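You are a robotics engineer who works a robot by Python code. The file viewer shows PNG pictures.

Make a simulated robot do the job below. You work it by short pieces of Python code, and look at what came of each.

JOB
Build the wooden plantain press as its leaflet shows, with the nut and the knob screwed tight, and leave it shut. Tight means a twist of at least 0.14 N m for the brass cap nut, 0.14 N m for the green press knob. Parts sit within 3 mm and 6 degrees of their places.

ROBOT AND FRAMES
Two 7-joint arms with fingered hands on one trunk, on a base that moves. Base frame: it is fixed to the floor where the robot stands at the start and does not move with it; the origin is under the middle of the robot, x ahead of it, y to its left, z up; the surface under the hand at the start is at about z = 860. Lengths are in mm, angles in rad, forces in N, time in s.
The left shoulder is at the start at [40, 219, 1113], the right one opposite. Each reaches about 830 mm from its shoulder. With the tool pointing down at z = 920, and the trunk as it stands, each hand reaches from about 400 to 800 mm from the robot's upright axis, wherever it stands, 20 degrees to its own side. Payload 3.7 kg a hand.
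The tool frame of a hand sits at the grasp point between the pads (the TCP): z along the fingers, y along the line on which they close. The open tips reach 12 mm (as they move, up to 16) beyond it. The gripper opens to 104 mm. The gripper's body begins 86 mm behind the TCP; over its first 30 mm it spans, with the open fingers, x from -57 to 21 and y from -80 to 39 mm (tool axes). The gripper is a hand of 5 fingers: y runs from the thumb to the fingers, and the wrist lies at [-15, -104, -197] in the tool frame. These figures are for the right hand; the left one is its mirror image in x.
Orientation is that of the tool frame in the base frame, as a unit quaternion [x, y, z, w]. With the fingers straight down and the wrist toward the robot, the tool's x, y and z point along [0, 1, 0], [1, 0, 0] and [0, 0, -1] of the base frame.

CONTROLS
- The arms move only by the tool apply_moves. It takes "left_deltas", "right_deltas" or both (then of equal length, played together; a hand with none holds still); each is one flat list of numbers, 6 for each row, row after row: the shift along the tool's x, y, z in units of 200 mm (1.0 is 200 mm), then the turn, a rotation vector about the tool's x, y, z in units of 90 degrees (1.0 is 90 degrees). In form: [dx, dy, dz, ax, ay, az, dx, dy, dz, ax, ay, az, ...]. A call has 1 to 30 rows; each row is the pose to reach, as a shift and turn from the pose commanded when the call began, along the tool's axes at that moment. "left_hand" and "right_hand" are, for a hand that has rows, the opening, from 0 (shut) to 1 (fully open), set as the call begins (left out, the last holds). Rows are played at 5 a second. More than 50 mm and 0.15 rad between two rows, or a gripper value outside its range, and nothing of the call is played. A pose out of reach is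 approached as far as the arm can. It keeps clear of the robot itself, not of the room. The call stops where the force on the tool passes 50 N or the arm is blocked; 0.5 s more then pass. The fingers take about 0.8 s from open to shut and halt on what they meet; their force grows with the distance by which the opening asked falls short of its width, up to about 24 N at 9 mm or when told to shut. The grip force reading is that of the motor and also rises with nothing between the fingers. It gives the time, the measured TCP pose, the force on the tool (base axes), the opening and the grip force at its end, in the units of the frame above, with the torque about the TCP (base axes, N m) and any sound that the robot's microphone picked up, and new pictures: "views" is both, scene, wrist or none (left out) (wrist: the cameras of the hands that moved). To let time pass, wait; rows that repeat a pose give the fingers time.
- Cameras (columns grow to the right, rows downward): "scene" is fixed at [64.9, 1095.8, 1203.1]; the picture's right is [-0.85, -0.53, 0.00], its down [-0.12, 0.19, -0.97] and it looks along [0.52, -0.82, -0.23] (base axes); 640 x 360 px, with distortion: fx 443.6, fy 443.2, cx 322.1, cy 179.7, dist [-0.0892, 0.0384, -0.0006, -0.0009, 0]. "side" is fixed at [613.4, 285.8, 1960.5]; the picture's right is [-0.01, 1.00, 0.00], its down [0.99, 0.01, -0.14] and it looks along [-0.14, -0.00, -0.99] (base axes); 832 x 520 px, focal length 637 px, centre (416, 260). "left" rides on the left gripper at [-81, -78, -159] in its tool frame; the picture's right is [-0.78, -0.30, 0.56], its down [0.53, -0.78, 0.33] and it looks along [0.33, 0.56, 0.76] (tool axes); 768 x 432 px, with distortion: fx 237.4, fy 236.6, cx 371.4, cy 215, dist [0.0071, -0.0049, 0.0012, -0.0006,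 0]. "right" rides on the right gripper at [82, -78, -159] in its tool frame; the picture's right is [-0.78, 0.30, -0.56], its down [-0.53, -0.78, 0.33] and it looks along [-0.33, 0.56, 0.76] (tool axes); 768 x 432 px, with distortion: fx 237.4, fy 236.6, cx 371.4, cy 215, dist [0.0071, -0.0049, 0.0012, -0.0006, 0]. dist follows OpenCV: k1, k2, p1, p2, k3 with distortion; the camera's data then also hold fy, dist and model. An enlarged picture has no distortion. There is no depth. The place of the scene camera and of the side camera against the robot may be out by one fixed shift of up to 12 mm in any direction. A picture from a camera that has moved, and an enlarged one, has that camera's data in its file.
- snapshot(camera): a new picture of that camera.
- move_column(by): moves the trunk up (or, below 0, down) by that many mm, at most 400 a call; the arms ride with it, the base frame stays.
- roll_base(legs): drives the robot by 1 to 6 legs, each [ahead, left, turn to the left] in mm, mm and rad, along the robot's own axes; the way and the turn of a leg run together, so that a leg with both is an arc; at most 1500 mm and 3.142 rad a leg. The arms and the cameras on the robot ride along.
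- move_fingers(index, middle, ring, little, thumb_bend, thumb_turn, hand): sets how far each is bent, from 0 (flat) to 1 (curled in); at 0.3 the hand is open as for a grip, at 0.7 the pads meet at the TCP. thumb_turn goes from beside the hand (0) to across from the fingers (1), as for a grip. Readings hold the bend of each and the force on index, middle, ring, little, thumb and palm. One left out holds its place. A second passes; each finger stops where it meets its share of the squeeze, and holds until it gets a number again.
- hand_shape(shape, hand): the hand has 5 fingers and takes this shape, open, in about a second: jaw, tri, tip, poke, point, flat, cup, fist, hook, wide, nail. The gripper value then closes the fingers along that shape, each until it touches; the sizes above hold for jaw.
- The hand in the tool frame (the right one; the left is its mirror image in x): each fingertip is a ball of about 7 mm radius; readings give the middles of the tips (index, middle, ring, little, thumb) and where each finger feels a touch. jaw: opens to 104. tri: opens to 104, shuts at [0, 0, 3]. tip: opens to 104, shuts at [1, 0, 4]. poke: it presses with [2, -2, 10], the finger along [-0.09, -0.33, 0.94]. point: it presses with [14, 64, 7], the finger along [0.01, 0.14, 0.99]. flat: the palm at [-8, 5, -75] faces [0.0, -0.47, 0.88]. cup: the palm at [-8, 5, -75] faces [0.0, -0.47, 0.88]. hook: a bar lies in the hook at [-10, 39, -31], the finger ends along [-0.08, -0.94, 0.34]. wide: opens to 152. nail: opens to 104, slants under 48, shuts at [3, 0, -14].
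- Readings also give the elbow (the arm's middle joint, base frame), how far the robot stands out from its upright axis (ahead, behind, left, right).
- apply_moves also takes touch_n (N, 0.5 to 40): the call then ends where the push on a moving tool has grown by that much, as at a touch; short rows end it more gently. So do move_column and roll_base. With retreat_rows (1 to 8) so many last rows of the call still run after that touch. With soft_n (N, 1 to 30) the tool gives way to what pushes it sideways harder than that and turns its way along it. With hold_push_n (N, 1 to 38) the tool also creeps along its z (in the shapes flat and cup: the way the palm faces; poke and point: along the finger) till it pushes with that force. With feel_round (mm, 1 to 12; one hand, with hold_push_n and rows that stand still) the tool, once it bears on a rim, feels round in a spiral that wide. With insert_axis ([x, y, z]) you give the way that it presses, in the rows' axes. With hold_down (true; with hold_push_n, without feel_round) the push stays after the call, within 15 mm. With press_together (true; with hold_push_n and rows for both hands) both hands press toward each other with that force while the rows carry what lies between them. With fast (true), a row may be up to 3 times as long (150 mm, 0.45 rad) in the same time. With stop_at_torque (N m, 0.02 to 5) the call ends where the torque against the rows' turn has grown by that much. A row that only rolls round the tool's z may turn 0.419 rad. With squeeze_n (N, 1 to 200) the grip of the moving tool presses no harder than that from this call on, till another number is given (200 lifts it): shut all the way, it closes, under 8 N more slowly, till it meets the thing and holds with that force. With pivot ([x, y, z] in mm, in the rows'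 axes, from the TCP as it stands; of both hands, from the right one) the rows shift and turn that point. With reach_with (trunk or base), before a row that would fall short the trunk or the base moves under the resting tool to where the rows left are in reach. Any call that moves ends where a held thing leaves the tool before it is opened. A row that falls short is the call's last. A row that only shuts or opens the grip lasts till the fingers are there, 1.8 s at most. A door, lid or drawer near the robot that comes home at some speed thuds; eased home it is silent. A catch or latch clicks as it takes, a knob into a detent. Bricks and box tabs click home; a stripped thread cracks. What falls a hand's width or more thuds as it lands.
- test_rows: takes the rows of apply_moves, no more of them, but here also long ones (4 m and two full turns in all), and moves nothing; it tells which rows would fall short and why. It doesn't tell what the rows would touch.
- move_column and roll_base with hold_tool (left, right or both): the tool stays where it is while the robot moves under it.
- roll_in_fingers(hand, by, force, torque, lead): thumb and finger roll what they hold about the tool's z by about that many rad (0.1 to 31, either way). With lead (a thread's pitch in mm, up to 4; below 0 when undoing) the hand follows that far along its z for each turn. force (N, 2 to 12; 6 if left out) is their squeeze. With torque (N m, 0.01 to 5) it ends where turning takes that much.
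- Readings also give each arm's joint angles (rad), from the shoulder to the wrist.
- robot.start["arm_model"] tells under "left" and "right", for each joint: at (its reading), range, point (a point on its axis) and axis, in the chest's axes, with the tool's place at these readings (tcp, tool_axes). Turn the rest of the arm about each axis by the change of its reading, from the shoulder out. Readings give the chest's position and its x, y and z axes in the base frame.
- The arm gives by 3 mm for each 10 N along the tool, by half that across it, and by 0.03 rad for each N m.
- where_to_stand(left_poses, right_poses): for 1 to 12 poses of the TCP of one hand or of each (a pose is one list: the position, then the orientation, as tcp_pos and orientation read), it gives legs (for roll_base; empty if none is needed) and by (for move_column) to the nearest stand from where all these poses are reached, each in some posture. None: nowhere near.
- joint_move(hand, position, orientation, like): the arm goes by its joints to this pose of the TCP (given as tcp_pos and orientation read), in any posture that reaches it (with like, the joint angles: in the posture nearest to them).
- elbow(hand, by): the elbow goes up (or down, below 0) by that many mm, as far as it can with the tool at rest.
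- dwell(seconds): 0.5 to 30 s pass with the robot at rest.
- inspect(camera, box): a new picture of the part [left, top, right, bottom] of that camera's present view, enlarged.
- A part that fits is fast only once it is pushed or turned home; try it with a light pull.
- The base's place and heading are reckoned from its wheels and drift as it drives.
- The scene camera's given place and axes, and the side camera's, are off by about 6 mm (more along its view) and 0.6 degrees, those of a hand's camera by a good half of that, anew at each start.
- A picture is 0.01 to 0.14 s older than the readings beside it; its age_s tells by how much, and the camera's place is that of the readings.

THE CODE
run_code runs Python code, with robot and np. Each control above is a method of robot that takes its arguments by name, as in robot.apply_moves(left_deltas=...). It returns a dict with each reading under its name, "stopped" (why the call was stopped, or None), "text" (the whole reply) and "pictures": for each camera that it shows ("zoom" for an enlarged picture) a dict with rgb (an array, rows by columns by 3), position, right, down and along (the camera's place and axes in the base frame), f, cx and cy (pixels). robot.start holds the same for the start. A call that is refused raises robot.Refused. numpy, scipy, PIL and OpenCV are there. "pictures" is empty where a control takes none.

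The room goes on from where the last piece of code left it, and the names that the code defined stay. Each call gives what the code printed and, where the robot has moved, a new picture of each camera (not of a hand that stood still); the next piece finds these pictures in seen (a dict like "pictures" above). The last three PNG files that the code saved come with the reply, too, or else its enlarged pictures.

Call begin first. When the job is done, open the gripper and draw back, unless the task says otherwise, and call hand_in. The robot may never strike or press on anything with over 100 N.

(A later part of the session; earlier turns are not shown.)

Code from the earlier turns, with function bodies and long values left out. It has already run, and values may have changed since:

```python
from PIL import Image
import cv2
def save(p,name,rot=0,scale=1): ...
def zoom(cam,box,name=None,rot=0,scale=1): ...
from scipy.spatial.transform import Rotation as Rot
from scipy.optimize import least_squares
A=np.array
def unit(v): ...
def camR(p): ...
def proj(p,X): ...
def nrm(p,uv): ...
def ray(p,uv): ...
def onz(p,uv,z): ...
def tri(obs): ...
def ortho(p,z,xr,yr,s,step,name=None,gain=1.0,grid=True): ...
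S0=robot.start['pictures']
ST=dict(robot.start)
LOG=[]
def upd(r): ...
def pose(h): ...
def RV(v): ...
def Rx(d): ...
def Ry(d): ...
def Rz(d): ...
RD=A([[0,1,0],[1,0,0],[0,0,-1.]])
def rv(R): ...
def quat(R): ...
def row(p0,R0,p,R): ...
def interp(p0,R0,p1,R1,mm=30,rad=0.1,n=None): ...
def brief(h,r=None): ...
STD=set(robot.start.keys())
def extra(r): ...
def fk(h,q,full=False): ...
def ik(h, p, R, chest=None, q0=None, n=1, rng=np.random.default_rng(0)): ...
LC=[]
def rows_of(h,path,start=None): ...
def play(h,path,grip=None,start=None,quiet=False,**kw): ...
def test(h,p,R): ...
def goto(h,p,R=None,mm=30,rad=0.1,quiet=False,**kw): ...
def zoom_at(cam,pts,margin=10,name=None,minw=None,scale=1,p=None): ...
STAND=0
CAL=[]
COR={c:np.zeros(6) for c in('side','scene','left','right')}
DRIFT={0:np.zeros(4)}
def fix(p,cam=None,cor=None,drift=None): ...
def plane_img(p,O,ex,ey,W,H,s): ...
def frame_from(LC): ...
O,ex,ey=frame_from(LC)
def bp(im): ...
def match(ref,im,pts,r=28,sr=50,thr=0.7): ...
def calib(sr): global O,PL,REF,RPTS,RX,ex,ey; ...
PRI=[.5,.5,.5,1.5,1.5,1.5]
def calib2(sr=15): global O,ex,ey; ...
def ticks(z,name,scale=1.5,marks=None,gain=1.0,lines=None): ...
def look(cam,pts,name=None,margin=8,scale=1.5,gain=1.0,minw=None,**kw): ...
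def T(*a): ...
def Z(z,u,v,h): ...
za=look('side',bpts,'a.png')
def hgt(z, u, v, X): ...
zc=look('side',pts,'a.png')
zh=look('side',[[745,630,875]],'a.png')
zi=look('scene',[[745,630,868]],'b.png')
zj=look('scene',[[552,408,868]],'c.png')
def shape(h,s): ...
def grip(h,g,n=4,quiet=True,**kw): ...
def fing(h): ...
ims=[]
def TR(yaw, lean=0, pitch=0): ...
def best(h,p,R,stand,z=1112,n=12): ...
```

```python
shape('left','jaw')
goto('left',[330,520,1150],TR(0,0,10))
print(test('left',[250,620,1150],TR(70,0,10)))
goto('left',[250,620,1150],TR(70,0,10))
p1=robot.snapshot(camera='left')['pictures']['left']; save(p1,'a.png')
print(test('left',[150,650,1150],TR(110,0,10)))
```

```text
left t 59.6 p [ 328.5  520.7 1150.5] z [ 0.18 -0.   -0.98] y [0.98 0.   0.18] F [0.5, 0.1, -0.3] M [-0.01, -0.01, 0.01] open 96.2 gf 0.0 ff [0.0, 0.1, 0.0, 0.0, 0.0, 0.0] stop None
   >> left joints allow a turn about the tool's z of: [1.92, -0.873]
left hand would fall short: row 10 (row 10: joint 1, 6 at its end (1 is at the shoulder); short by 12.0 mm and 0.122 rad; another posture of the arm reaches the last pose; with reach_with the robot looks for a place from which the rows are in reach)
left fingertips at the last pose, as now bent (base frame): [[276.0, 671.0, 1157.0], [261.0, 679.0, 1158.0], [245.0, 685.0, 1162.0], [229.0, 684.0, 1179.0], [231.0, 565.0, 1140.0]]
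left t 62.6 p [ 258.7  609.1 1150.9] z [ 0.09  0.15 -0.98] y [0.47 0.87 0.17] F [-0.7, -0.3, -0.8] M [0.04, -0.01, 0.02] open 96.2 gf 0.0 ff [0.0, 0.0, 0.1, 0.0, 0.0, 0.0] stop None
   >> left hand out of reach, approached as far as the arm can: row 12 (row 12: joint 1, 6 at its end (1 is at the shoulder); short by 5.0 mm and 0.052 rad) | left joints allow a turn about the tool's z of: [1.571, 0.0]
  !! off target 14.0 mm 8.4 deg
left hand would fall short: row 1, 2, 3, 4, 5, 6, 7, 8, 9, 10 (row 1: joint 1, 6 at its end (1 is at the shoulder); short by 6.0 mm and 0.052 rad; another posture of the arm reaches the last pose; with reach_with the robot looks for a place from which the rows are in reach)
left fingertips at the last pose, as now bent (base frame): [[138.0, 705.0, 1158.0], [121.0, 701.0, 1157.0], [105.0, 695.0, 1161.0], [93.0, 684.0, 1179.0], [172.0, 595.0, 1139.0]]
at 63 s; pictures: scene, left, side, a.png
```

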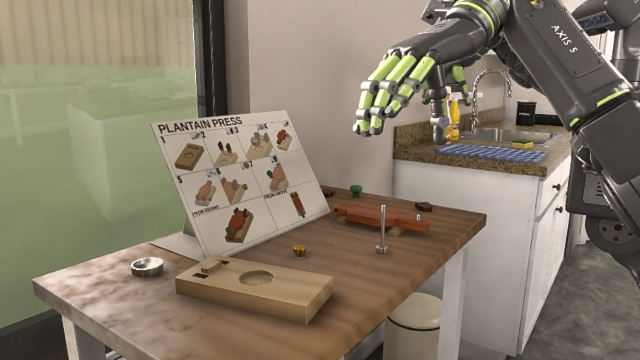

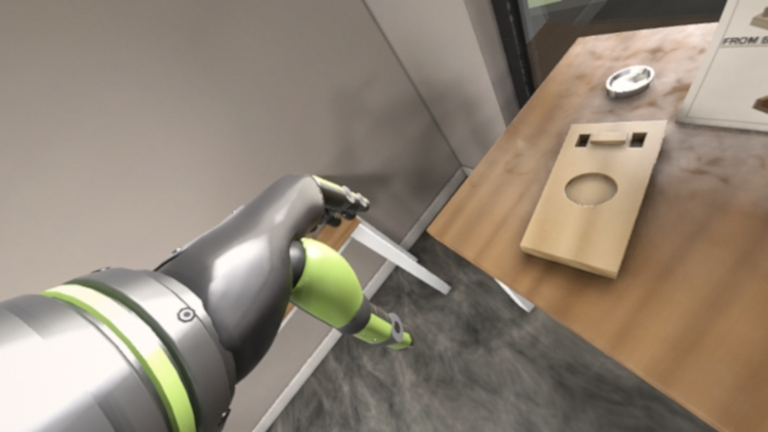

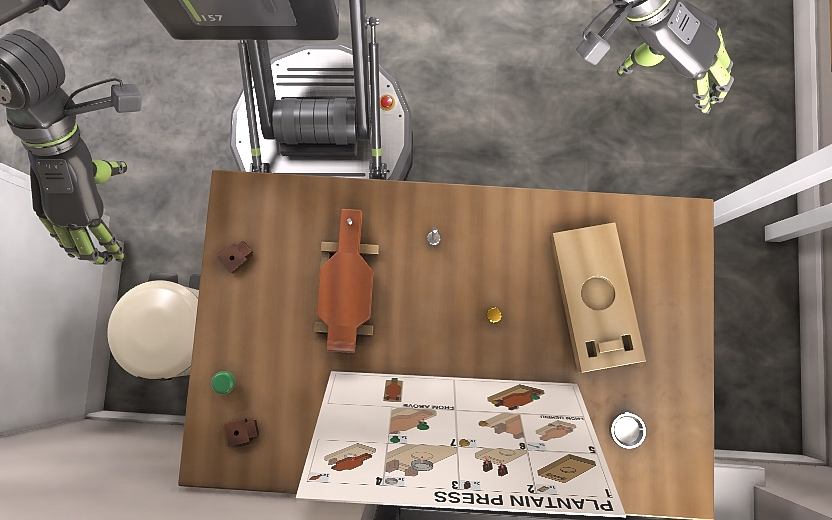

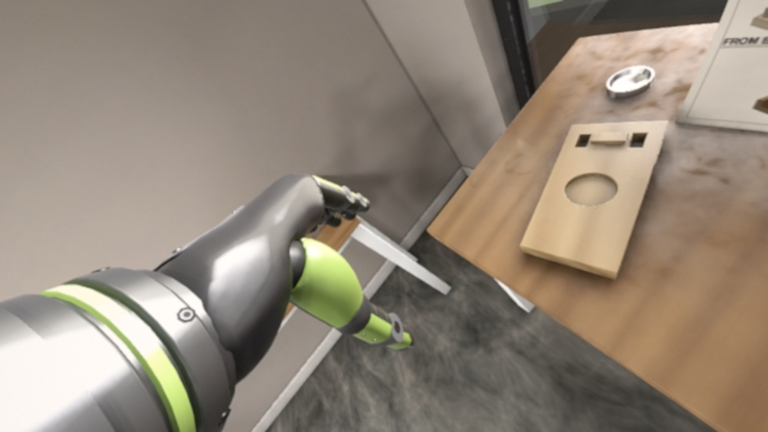

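```python
p1['cam']='left'; p1['stand']=0; q=fix(p1)
print('leg foot',onz(q,A([448,292.]),0),'own leg',onz(q,A([530,310.]),0),'wall',onz(q,A([400,265.]),0),onz(q,A([270,425.]),0))
s=fix(dict(S0['side'],cam='side')); print('side legs',onz(s,A([715,220.]),0),onz(s,A([768,235.]),0),'wall',onz(s,A([798,100.]),0),onz(s,A([800,400.]),0))
l0=fix(dict(S0['left'],cam='left',stand=0))
print('corner',tri([(q,A([358,219.])),(l0,A([262,413.]))]))
print('table corners',[onz(s,A(x,float),860) for x in[(212,170),(714,199),(179,486)]])
print('chassis',[onz(s,A(x,float),250) for x in[(231,140),(413,140),(320,45)]])
print('counter',onz(s,A([105,400.]),0),onz(s,A([112,240.]),0), onz(s,A([0,163.]),880))
print(ST['stands out'],ST['left_joint angles'],ST['left_elbow'])
goto('left',[330,470,1150],TR(0,0,10))
print(ST['stands out'],ST['left_joint angles'],ST['left_elbow'])
```

```text
leg foot [ 229.91 1085.15    0.  ] own leg [387.79 741.73   0.  ] wall [ 177.49 1451.86    0.  ] [-1214.54  1558.52    -0.  ]
side legs [ 205.39 1212.25    0.  ] [ 252.86 1375.41    0.  ] wall [-190.58 1504.6     0.  ] [ 759.79 1435.18    0.  ]
corner (array([ 273.96, 1142.24,  762.87]), [4.72, 4.72])
table corners [array([292.87, -93.79, 860.  ]), array([343.78, 804.66, 860.  ]), array([ 839.64, -123.32,  860.  ])]
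chassis [array([  32.05, -247.65,  250.  ]), array([ 30.77, 262.49, 250.  ]), array([-250.6 ,   -4.88,  250.  ])]
counter [ 766.91 -670.81    0.  ] [ 274.67 -683.59    0.  ] [ 286.81 -463.18  880.  ]
[508.0, 371.0, 686.0, 471.0] [-1.056, 1.37, 1.962, 1.962, 0.967, -2.014, 0.794] [-4.3, 536.3, 1101.7]
left t 67.8 p [ 332.2  469.6 1149.6] z [ 0.17  0.   -0.99] y [ 0.99 -0.    0.17] F [-0.7, -0.1, 0.6] M [0.0, 0.03, -0.01] open 96.2 gf 0.1 ff [0.1, 0.0, 0.0, 0.0, 0.0, 0.0] stop None
   >> left joints allow a turn about the tool's z of: [1.571, -0.873]
[508.0, 374.0, 596.0, 470.0] [-0.899, 1.422, 1.808, 1.965, 1.627, -1.649, 0.246] [15.4, 539.3, 1100.5]
at 68 s; pictures: scene, left, side
```

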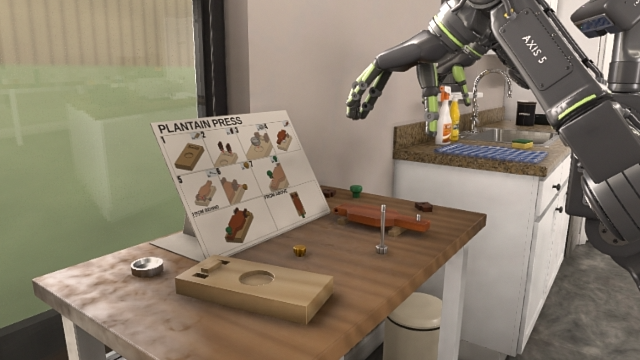

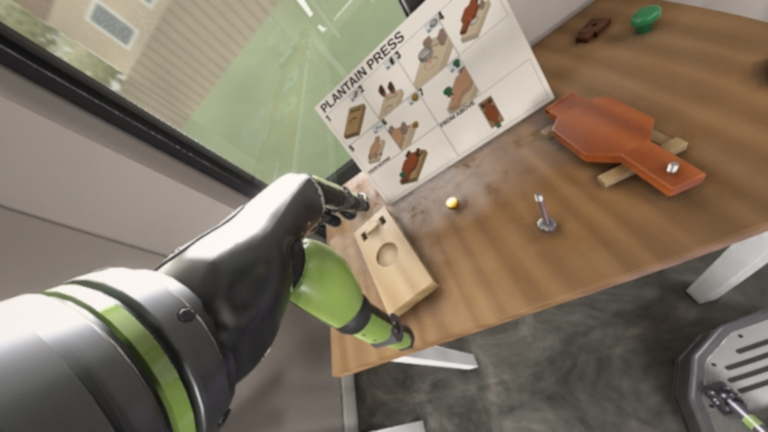

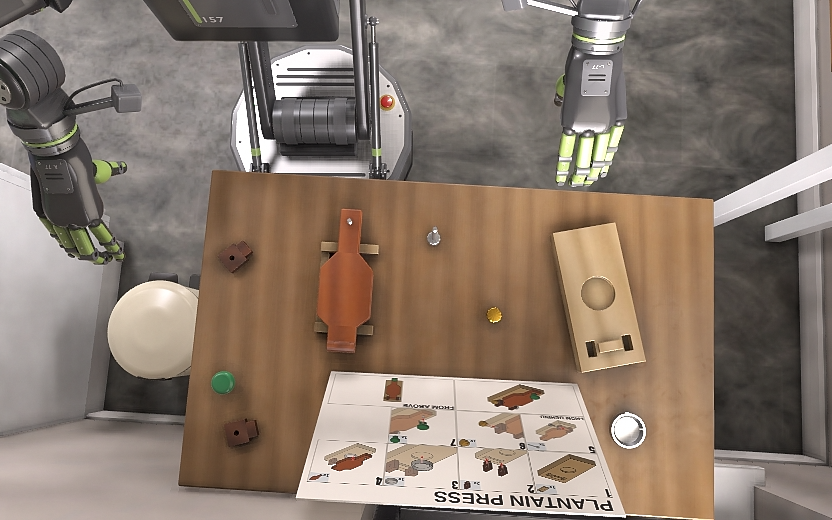

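```python
REFIM=plane_img(fix(CAL[0]),O,ex,ey,480,360,2); REFB=bp(REFIM)
_m=np.zeros(REFB.shape,np.uint8); _m[60:630,60:880]=1
RPTS=cv2.goodFeaturesToTrack(REFB,90,0.02,26,mask=_m,blockSize=21).reshape(-1,2).astype(int)
RX=O+RPTS[:,:1]/2*ex+RPTS[:,1:]/2*ey
REG={}
def pose(h):
    d=DRIFT[STAND]; Zr=RV([0,0,d[3]])
    return Zr@A(ST[h+'_tcp_pos'],float)+d[:3], Zr@Rot.from_quat(ST[h+'_orientation']).as_matrix()
def torob(p,R):
    d=DRIFT[STAND]; Zr=RV([0,0,d[3]]); return Zr.T@(A(p,float)-d[:3]), Zr.T@R
def register(cam):
    z=zoom_at(cam,LC); fin=None
    for sr in(50,12):
        q=fix(z); m=match(REFB,bp(plane_img(q,O,ex,ey,480,360,2)),RPTS,r=22,sr=sr); ks=list(m)
        if len(ks)<12: print('register: too few',len(ks)); return
        ab=A([m[k] for k in ks])/2; ob=(z,ks,proj(q,O+ab[:,:1]*ex+ab[:,1:]*ey)); L=REG.get(STAND,[])+[ob]
        K=A([1,1,1,.001,.001,.001])
        def f(x):
            d=A([x[0],x[1],0,x[2]*.001]); res=[x[3:]/np.tile(PRI,len(L))]
            for j,(zz,k,uv) in enumerate(L):
                res.append((proj(fix(zz,cor=COR[zz['cam']]+x[3+6*j:9+6*j]*K,drift=d),RX[k])-uv).ravel()/.3)
            return np.concatenate(res)
        d=DRIFT[STAND]; s=least_squares(f,np.r_[d[0],d[1],d[3]*1000,np.zeros(6*len(L))])
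        DRIFT[STAND]=A([s.x[0],s.x[1],0,s.x[2]*.001])
    REG[STAND]=L; print('register',cam,len(ks),'drift',s.x[:3],'view err',s.x[-6:],'rms',round(float(np.sqrt((s.fun**2).mean()))*.3,2))
def drive(legs,**kw):
    global STAND
    r=upd(robot.roll_base(legs=legs,**kw)); DRIFT[STAND+1]=DRIFT[STAND].copy(); STAND+=1
    print('robot',ST['robot x, y, heading'],ST['stopped'],'chest',ST['chest position']); extra(r)
def goto(h,p,R=None,mm=30,rad=0.1,quiet=False,check=True,fine=0,**kw):
    p=A(p,float)
    if R is None: R=pose(h)[1]
    if check:
        t=test(h,p,R)
        if not t.startswith('every'): raise Exception(t)
    for it in range(4):
        p0,R0=pose(h)
        path=interp(p0,R0,p,R,mm,rad); last=len(path)<=30
        r=play(h,path[:30],quiet=True,**kw)
        if r['stopped'] or last: break
    for i in range(fine):
        p1,R1=pose(h)
        if r['stopped'] or (np.linalg.norm(p1-p)<0.5 and np.linalg.norm(rv(R1.T@R))<0.006): break
        r=play(h,[(p,R)]*2,quiet=True)
    p1,R1=pose(h); e=np.linalg.norm(p1-p); ea=np.degrees(np.linalg.norm(rv(R1.T@R)))
    if not quiet and not r['stopped']: brief(h); print('   err',p1-p,round(ea,2),'q',ST[h+'_joint angles'],'elbow',ST[h+'_elbow'])
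    return r
def extra(r):
    out=[l for l in r['text'].split('\n') if l.split(':')[0] not in STD and 'joints allow' not in l]
    if out: print('   >>',' | '.join(out))
drive([[0,220,0],[50,0,0]])
register('left'); register('right')
```

```text
robot [48.5, 209.7, -0.003] None chest [51.3, 216.4, 1113.4]
register left 45 drift [2.68 2.81 4.42] view err [-0.14 -0.11 -0.16  0.55 -1.02  0.21] rms 0.15
register right 32 drift [1.53 3.91 2.18] view err [-0.1   0.19  0.16 -1.27  2.16 -0.9 ] rms 0.17
at 74 s; pictures: scene, right, left, side, 135_zoom.png, 137_zoom.png
```

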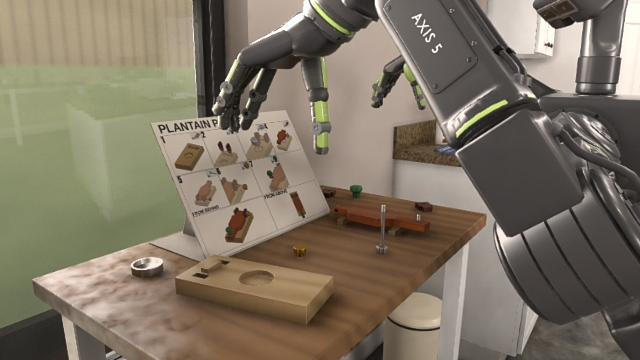

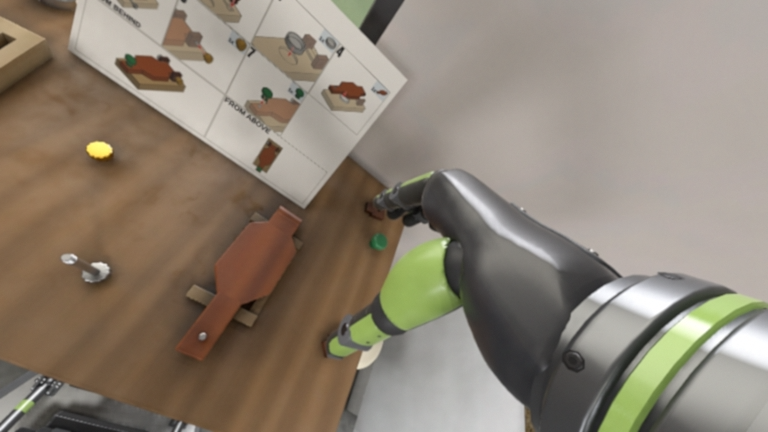

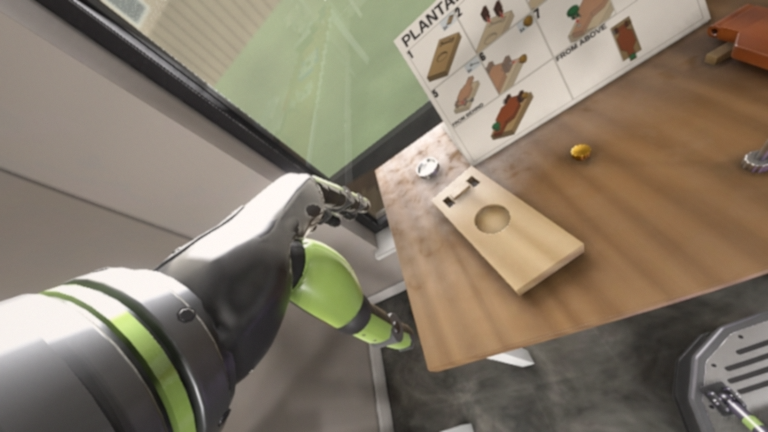

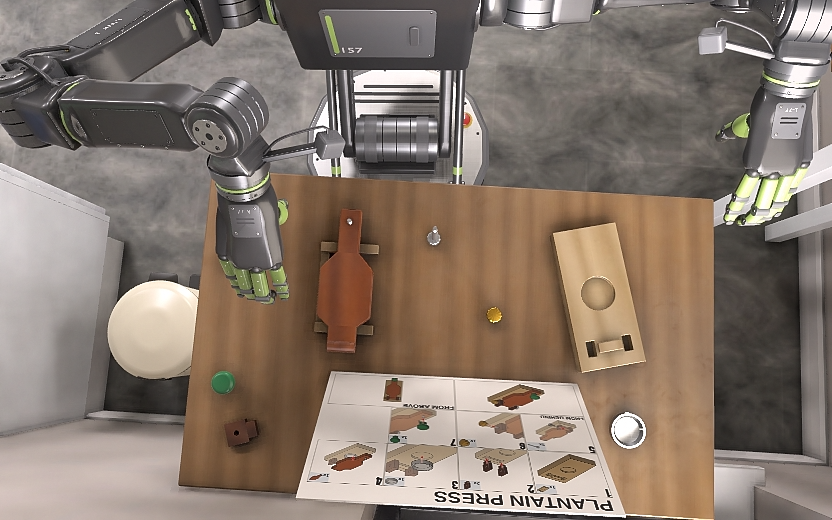

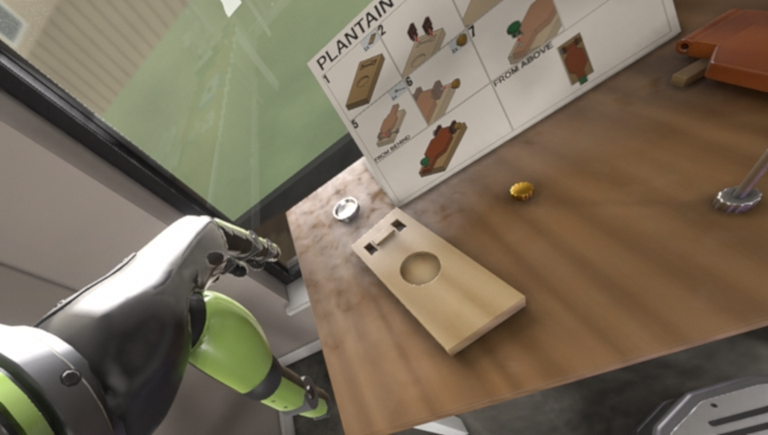

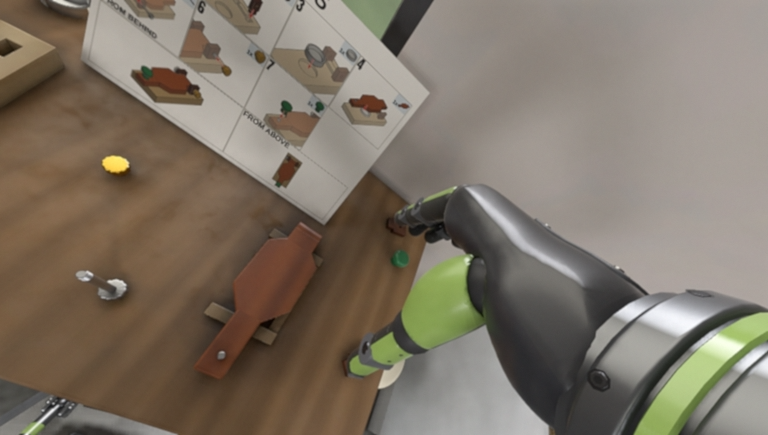

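```python
shape('right','tri'); grip('right',0.56)
KN=A([667.5,-48.1,886.5])
goto('right',[KN[0],KN[1],1000],TR(5))
goto('right',[KN[0],KN[1],925],TR(5),fine=1)
def circ(c,r,n=(0,0,1),k=25):
    n=unit(n); a=unit(np.cross(n,[.3,.5,.1])); b=np.cross(n,a); t=np.linspace(0,2*np.pi,k)
    return A(c,float)+r*(np.cos(t)[:,None]*a+np.sin(t)[:,None]*b)
def tips(h):
    p,R=pose(h); return p+A(ST[h+'_fingertips'])@R.T
z1=look('right',[KN,KN+[0,0,40]],'a.png',minw=260,marks=tips('right'),lines=[circ(KN,19)])
z2=look('scene',[KN,KN+[0,0,40]],'b.png',marks=tips('right'),lines=[circ(KN,19)])
```

```text
right t 81.7 p [667.65 -50.14 998.6 ] z [-0.  0. -1.] y [ 1.    0.09 -0.  ] F [-0.7, -0.4, -0.1] M [-0.01, -0.02, 0.0] open 57.6 gf 0.0 ff [0.1, 0.1, 0.1, 0.1, 0.0, 0.1] stop None
   err [ 0.15 -2.04 -1.4 ] 0.15 q [1.66, 0.829, -1.44, 1.431, -1.862, 1.213, -2.59] elbow [316.3, -226.8, 1137.0]
right t 84.2 p [667.54 -46.84 924.  ] z [ 0.   -0.01 -1.  ] y [1.   0.09 0.  ] F [0.5, -0.3, 0.3] M [0.0, 0.01, 0.03] open 57.6 gf 0.1 ff [0.0, 0.1, 0.1, 0.1, 0.0, 0.1] stop None
   err [ 0.04  1.26 -1.  ] 0.39 q [1.531, 0.846, -1.484, 1.473, -1.962, 1.077, -2.531] elbow [313.0, -228.6, 1106.1]
at 86 s; pictures: scene, right, side, a.png, b.png
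```

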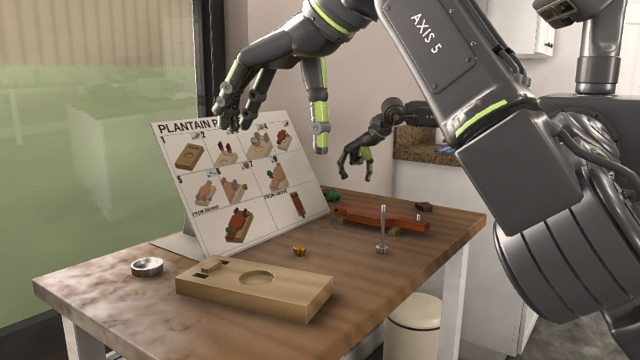

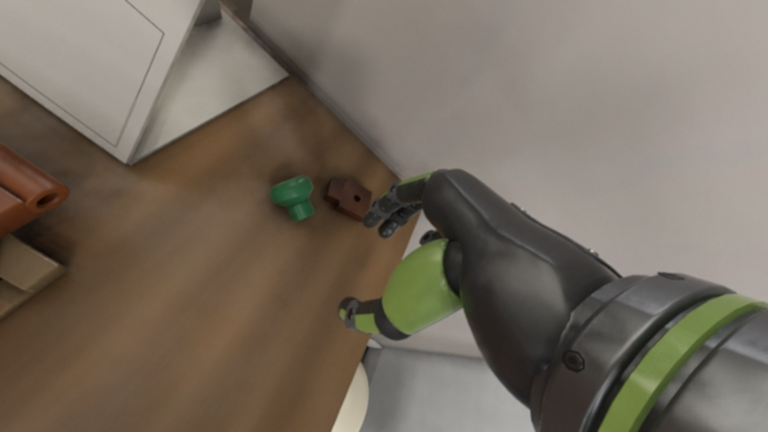

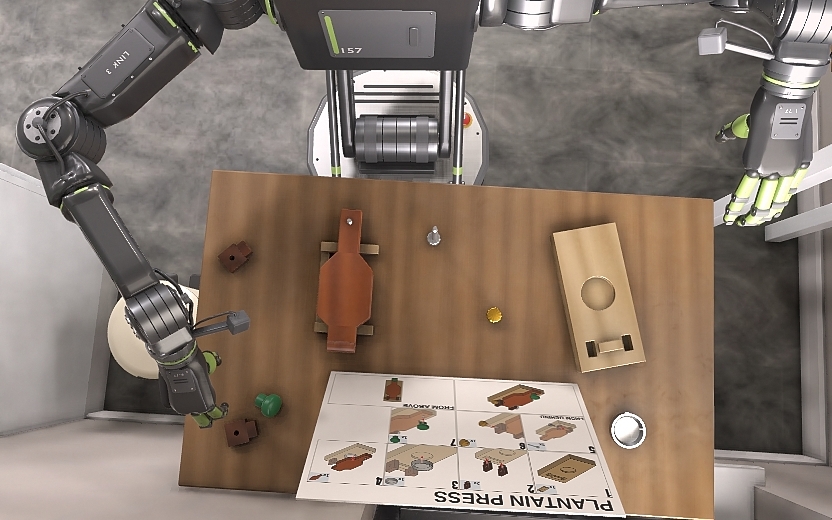

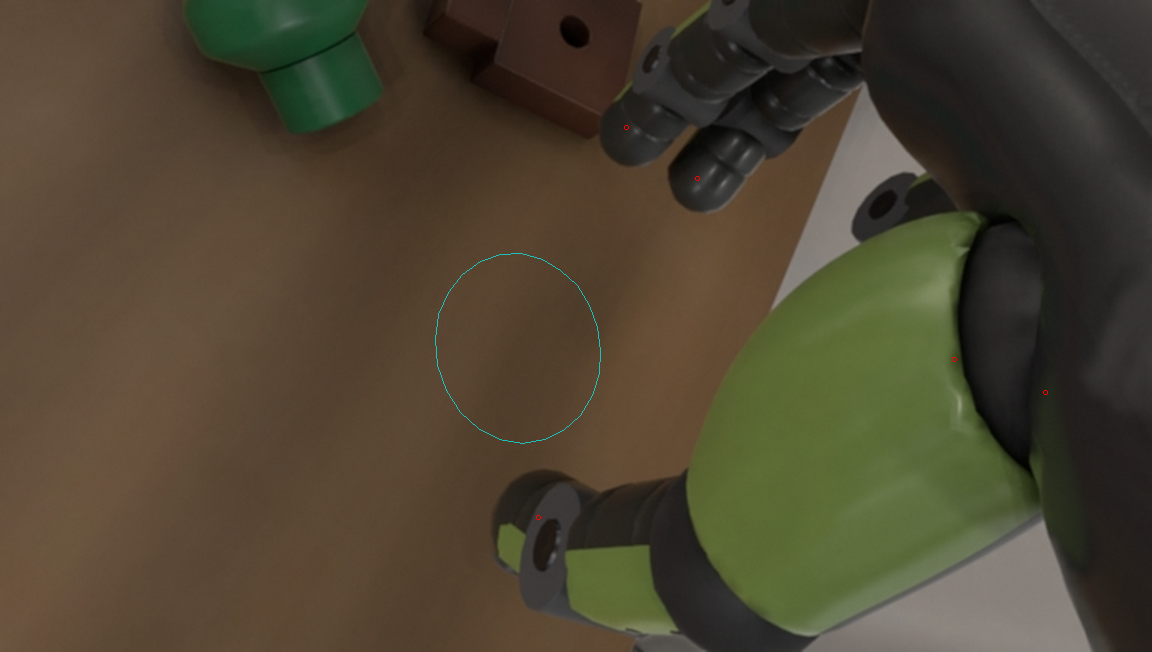

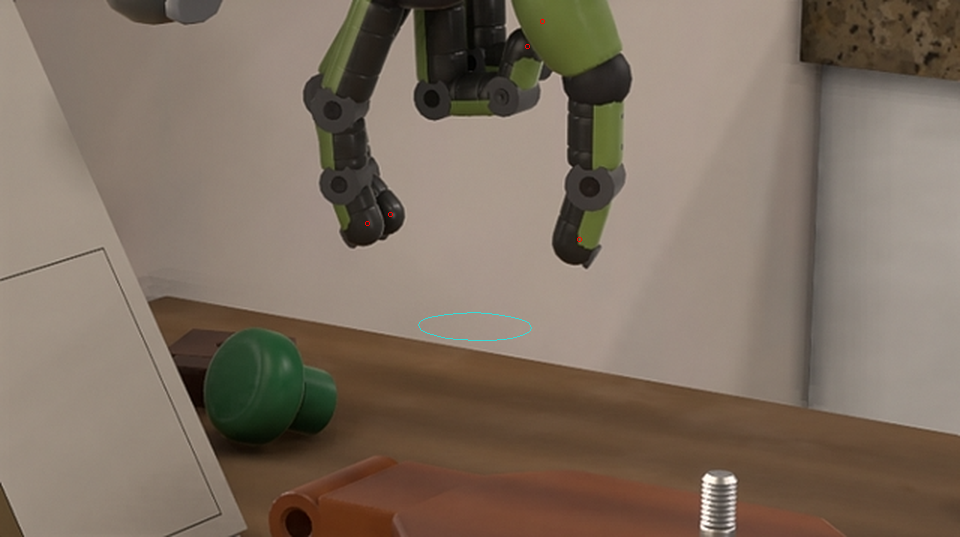

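```python
for l in LOG[-6:]:
    print(l['time'],l['right_tcp_pos'],l['right_contact_force'],l['chest position'],l['right_joint angles'],l['stopped'])
    print('   ',[x for x in l['text'].split('\n') if x.split(':')[0] not in STD])
z3=look('side',[[720,10,875]],'a.png',gain=1.4)
```

```text
72.9 [483.3, 93.8, 1149.8] [-0.9, -0.3, 0.2] [51.3, 216.4, 1113.4] [2.056, 0.677, -1.325, 1.937, -1.637, 1.747, -1.901] None
    []
77.1 [480.9, 93.0, 1150.8] [-1.0, -0.4, 0.0] [50.1, 216.5, 1113.2] [2.056, 0.677, -1.325, 1.937, -1.639, 1.747, -1.901] None
    []
78.9 [480.9, 93.1, 1150.8] [0.8, 0.4, -1.2] [50.1, 216.5, 1113.2] [2.056, 0.677, -1.325, 1.937, -1.637, 1.747, -1.901] None
    ['left_mean force: [-0.04, 0.21, -0.1]', 'right_mean force: [0.02, 0.09, 0.11]', "right joints allow a turn about the tool's z of: [2.094, -0.873]"]
81.7 [666.0, -55.5, 998.6] [-0.7, -0.4, -0.1] [50.4, 214.9, 1112.8] [1.66, 0.829, -1.44, 1.431, -1.862, 1.213, -2.59] None
    ["right joints allow a turn about the tool's z of: [1.92, -0.175]"]
83.4 [665.4, -53.6, 926.8] [0.0, 1.1, 0.5] [50.4, 214.9, 1112.8] [1.532, 0.848, -1.48, 1.471, -1.957, 1.08, -2.524] None
    ["right joints allow a turn about the tool's z of: [2.094, -0.175]"]
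84.2 [665.9, -52.2, 924.0] [0.5, -0.3, 0.3] [50.4, 214.9, 1112.8] [1.531, 0.846, -1.484, 1.473, -1.962, 1.077, -2.531] None
    ["right joints allow a turn about the tool's z of: [2.094, -0.175]"]
at 88 s; pictures: a.png
```

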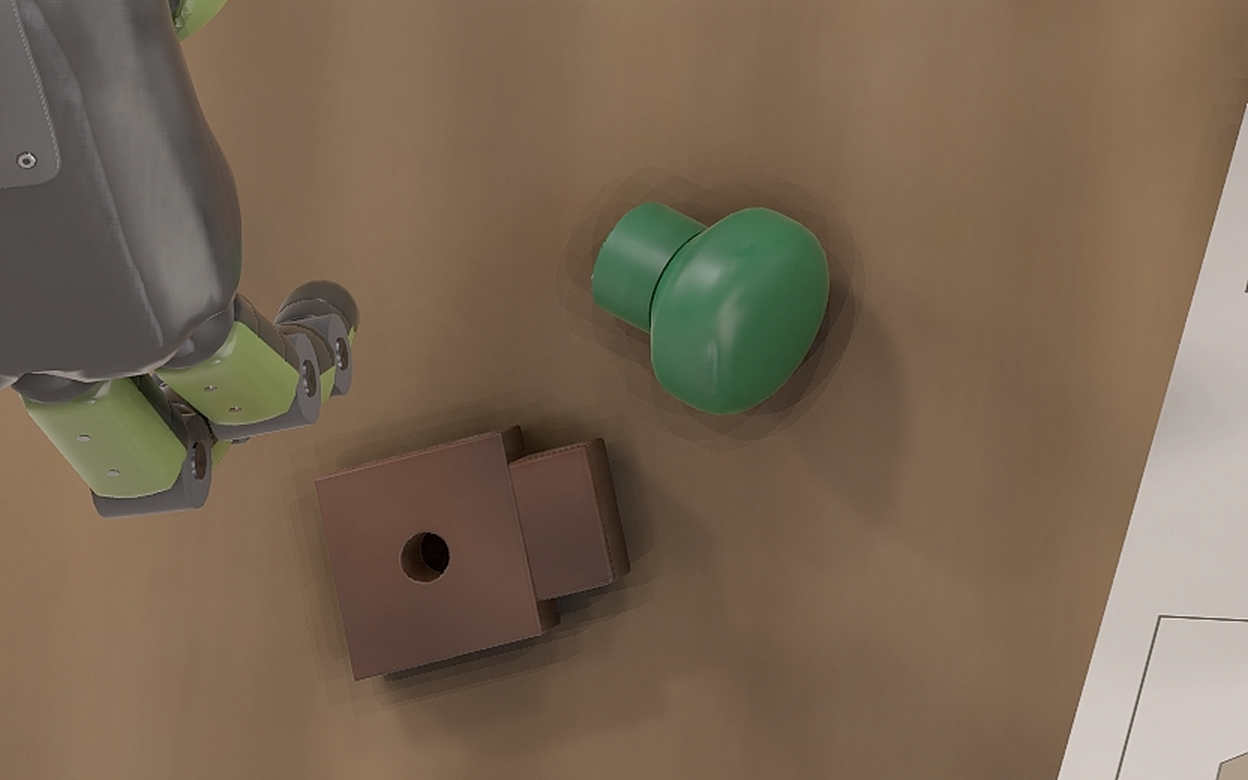

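```python
goto('right',[640,-30,1010],TR(0),mm=20)
upd(robot.dwell(seconds=2))
k0=A([705,25,878.])
z1=look('side',[k0],'a.png',gain=1.4); z2=look('scene',[k0],'b.png',gain=1.4); z3=look('right',[k0],'c.png',gain=1.4)
def green(z):
    im=cv2.GaussianBlur(z['rgb'],(0,0),1).astype(float); m=((im[...,1]>im[...,0]*1.25)&(im[...,1]>im[...,2]*1.1)).astype(np.uint8)
    n,l,s,c=cv2.connectedComponentsWithStats(m); return (l==1+np.argmax(s[1:,4])).astype(np.uint8)
for z in(z1,z2,z3):
    m=green(z); M=cv2.moments(m); z['cen']=A([M['m10']/M['m00'],M['m01']/M['m00']])+.5
print(tri([(z,z['cen']) for z in(z1,z2,z3)]))
```

```text
right t 91.4 p [ 640.4  -30.3 1010.3] z [-0. -0. -1.] y [ 1.    0.01 -0.  ] F [-0.1, -0.4, -0.6] M [-0.01, -0.01, 0.01] open 57.6 gf 0.0 ff [0.0, 0.1, 0.0, 0.0, 0.0, 0.0] stop None
   err [ 0.4 -0.3  0.3] 0.57 q [1.686, 0.846, -1.449, 1.581, -1.922, 1.302, -2.391] elbow [311.4, -230.8, 1145.1]
(array([703.98,  27.12, 876.24]), [0.69, 0.7, 0.38])
at 96 s; pictures: scene, right, side, a.png, b.png, c.png
```

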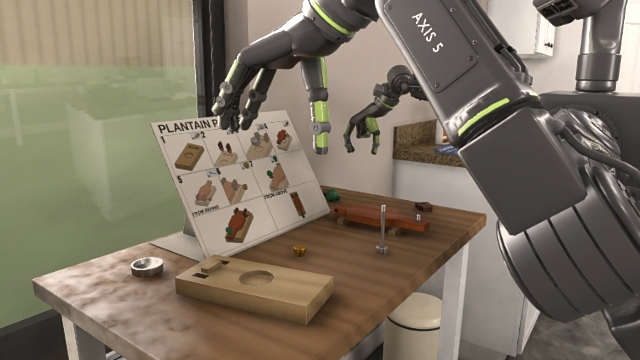

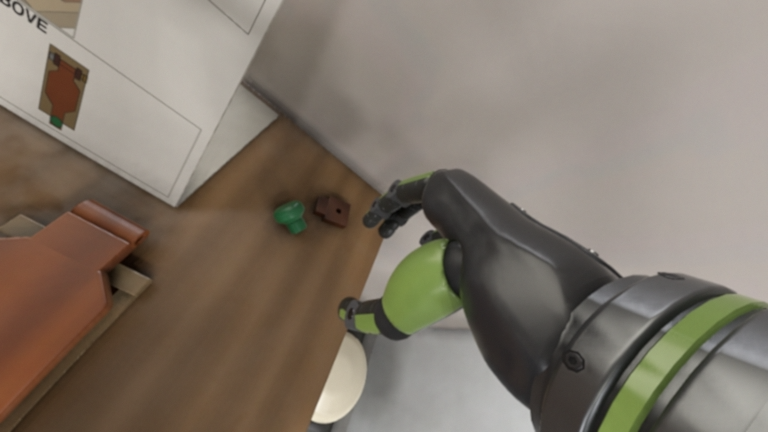

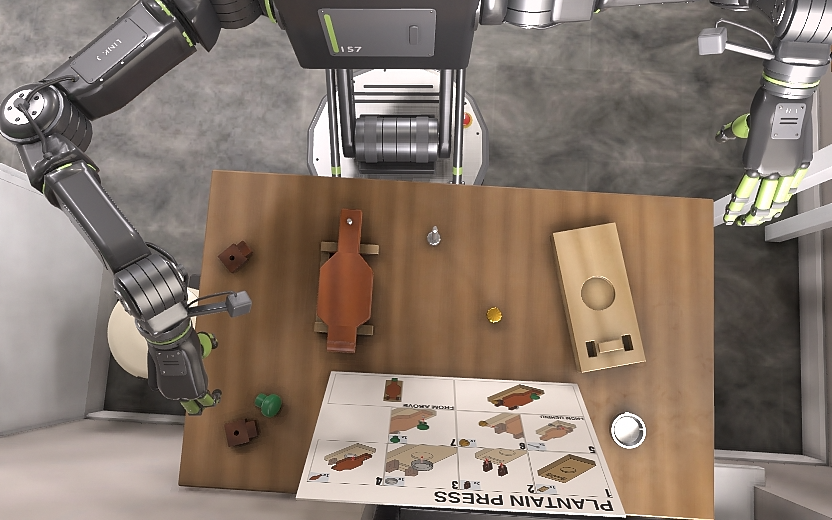

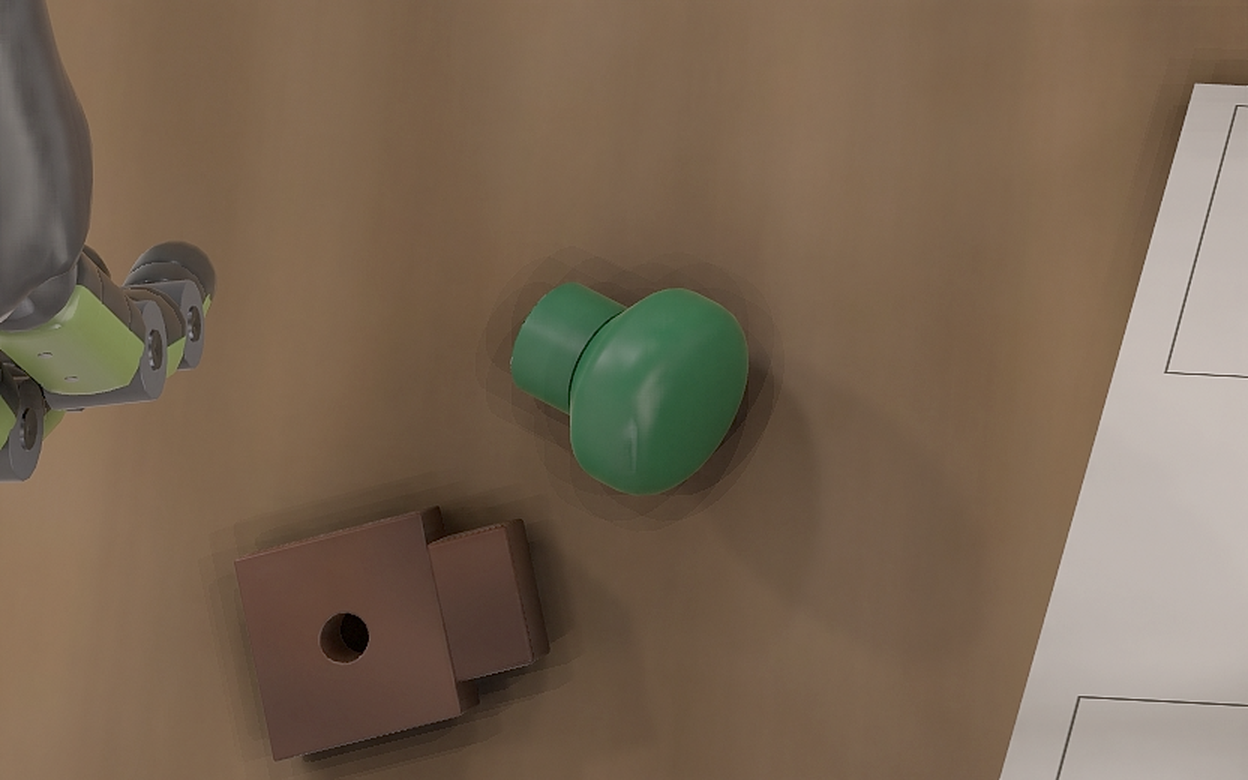

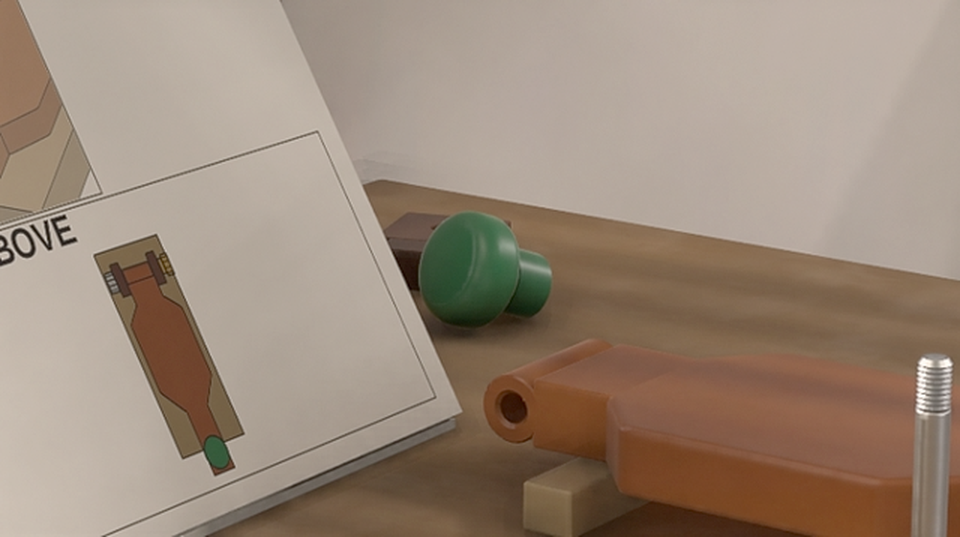

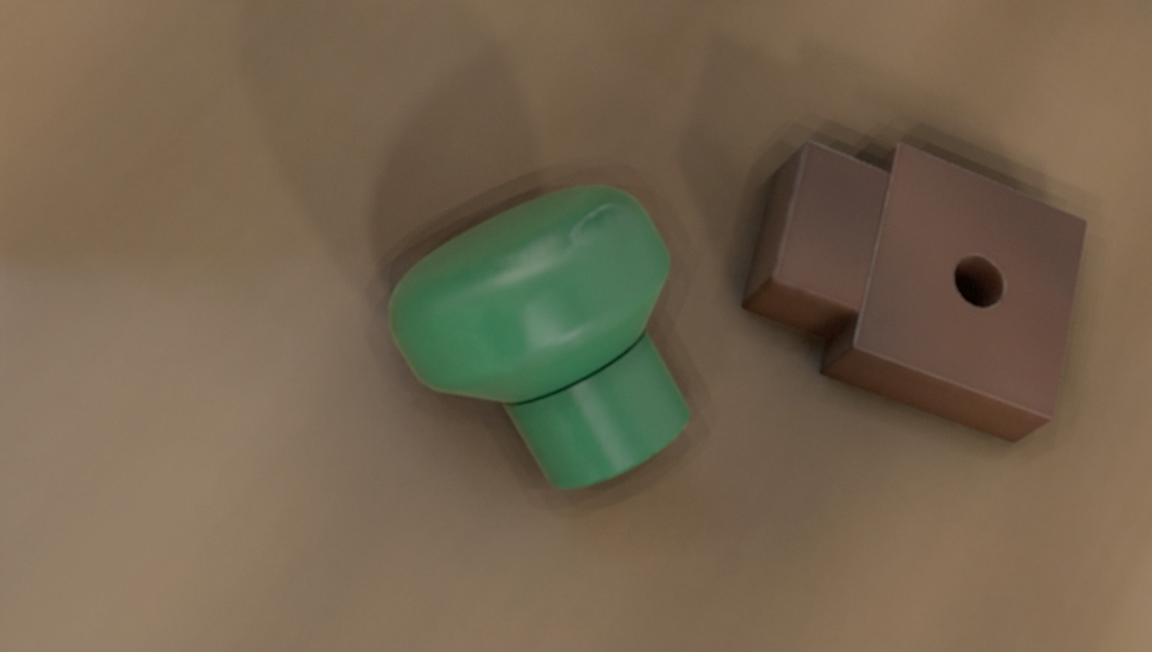

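```python
def sd_poly(P,r,h):
    P=A(P,float); Q=np.stack([r,h],-1); d=np.full(r.shape,1e9); ins=np.zeros(r.shape,bool)
    for a,b in zip(P,np.roll(P,-1,0)):
        e=b-a; t=np.clip(((Q-a)@e)/(e@e),0,1); d=np.minimum(d,np.linalg.norm(Q-a-t[...,None]*e,axis=-1))
        if a[1]!=b[1]: ins^=((a[1]>h)!=(b[1]>h))&(r<a[0]+(h-a[1])*e[0]/e[1])
    return np.where(ins,-d,d)
def mirror(P): return P+[(-r,h) for r,h in P[::-1]]
KPROF=mirror([(10.7,0),(10.7,14.5),(18.3,22),(18.8,24),(18.8,29.5),(17.5,33),(14.5,35.6)])
def fit_rev(views,prof,p0,a0,hc=18,pri=None):
    # views: list of (pic, contour pixels); returns point at h=0 and axis
    rays=[(z['position'],ray(z,c)) for z,c in views]; a0=unit(a0); b1=unit(np.cross(a0,[.3,.5,.8])); b2=np.cross(a0,b1); c0=A(p0,float)+a0*hc
    def un(x): a=unit(a0+b1*x[3]*.02+b2*x[4]*.02); return c0+x[:3]-a*hc,a
    def f(x):
        p,a=un(x); out=[]
        for o,d in rays:
            t=(d@(p+a*hc-o))[:,None]+np.linspace(-30,30,81); X=o+d[:,None,:]*t[...,None]-p; h=X@a; r=np.linalg.norm(X-h[...,None]*a,axis=-1)
            out.append(sd_poly(prof,r,h).min(1))
        if pri: out.append(x*pri)
        return np.concatenate(out)
    s=least_squares(f,np.zeros(5),loss='cauchy',f_scale=.5,diff_step=None,x_scale=1,jac='3-point')
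    return (*un(s.x),float(np.median(np.abs(s.fun))))
def contour(m,n=80):
    c=max(cv2.findContours(m,cv2.RETR_EXTERNAL,cv2.CHAIN_APPROX_NONE)[0],key=len)[:,0,:]; return c[np.linspace(0,len(c)-1,n).astype(int)]+.5
kp,ka,e=fit_rev([(z,contour(green(z))) for z in(z1,z2,z3)],KPROF,[694,8,875],[.5,.86,.1])
print(kp,ka,e,np.degrees(np.arctan2(ka[1],ka[0])),np.degrees(np.arcsin(ka[2])),kp+ka*26.5)
st=ST['chest position'][:2]
for lean in(0,15): print(best('right',kp+ka*26.5,TR(-30,lean),st))
for yaw in(0,30,60): print(yaw,best('right',[560,0,880],TR(yaw,45),st))
```

```text
[694.57   8.86 872.84] [0.44 0.88 0.18] 0.553205648661601 63.40458665512095 10.6604409846922 [706.23  32.14 877.75]
margin 0.61 q [ 1.5   0.43 -1.58  1.21 -2.25  1.37 -1.76] elbow [ 386. -120. 1092.]
margin 0.51 q [ 1.54  0.24 -1.68  0.96 -2.22  1.5  -1.92] elbow [ 403.  -62. 1102.]
0 margin 0.18 q [ 1.59  0.5  -1.87  1.86 -2.45  1.83 -2.05] elbow [ 377. -142. 1112.]
30 margin 0.39 q [ 1.77  0.71 -2.11  2.13  0.49 -1.38  0.93] elbow [ 339. -199. 1153.]
60 margin 0.33 q [ 0.64  0.93 -0.76  2.18  0.51 -1.09 -0.28] elbow [ 222. -251.  958.]
at 96 s; pictures: none, as the robot has not moved
```

```python
shape('right','tip'); grip('right',0.52); fing('right')
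KH=kp+ka*26.5; Rk=TR(-26.6)
goto('right',KH+[0,0,90],Rk,mm=15)
goto('right',KH+[0,0,42],Rk,mm=8,fine=1)
z3=look('right',[KH,KH+[0,0,40]],'a.png',minw=260,gain=1.3,marks=tips('right'),lines=[circ(KH,19,ka)])
z2=look('scene',[KH,KH+[0,0,40]],'b.png',gain=1.3,marks=tips('right'),lines=[circ(KH,19,ka)])
```

```text
tip 53.0 [0.49, 0.93, 0.95, 0.96, 0.5, 1.0] [[-0.1, 34.1, 4.2], [-9.7, -3.1, -46.9], [-25.2, -7.0, -54.7], [-36.1, -7.9, -60.7], [0.0, -35.4, 2.7]]
right t 102.3 p [705.37  33.04 967.1 ] z [ 0.  0. -1.] y [ 0.89 -0.45  0.  ] F [-0.8, -1.2, 0.2] M [-0.01, -0.02, 0.03] open 53.3 gf 0.0 ff [0.0, 0.1, 0.0, 0.1, 0.0, 0.1] stop None
   err [-0.86  0.9  -0.65] 0.5 q [1.644, 0.466, -1.538, 1.239, -2.142, 1.44, -1.88] elbow [380.2, -128.6, 1141.6]
right t 104.7 p [705.37  31.34 920.3 ] z [ 0.  0. -1.] y [ 0.89 -0.45  0.  ] F [-0.1, 0.2, -0.6] M [0.01, 0.01, -0.01] open 53.3 gf 0.0 ff [0.0, 0.0, 0.1, 0.1, 0.1, 0.0] stop None
   err [-0.86 -0.8   0.55] 0.13 q [1.571, 0.473, -1.571, 1.253, -2.19, 1.372, -1.836] elbow [378.1, -130.9, 1117.2]
at 106 s; pictures: scene, right, side, a.png, b.png
```

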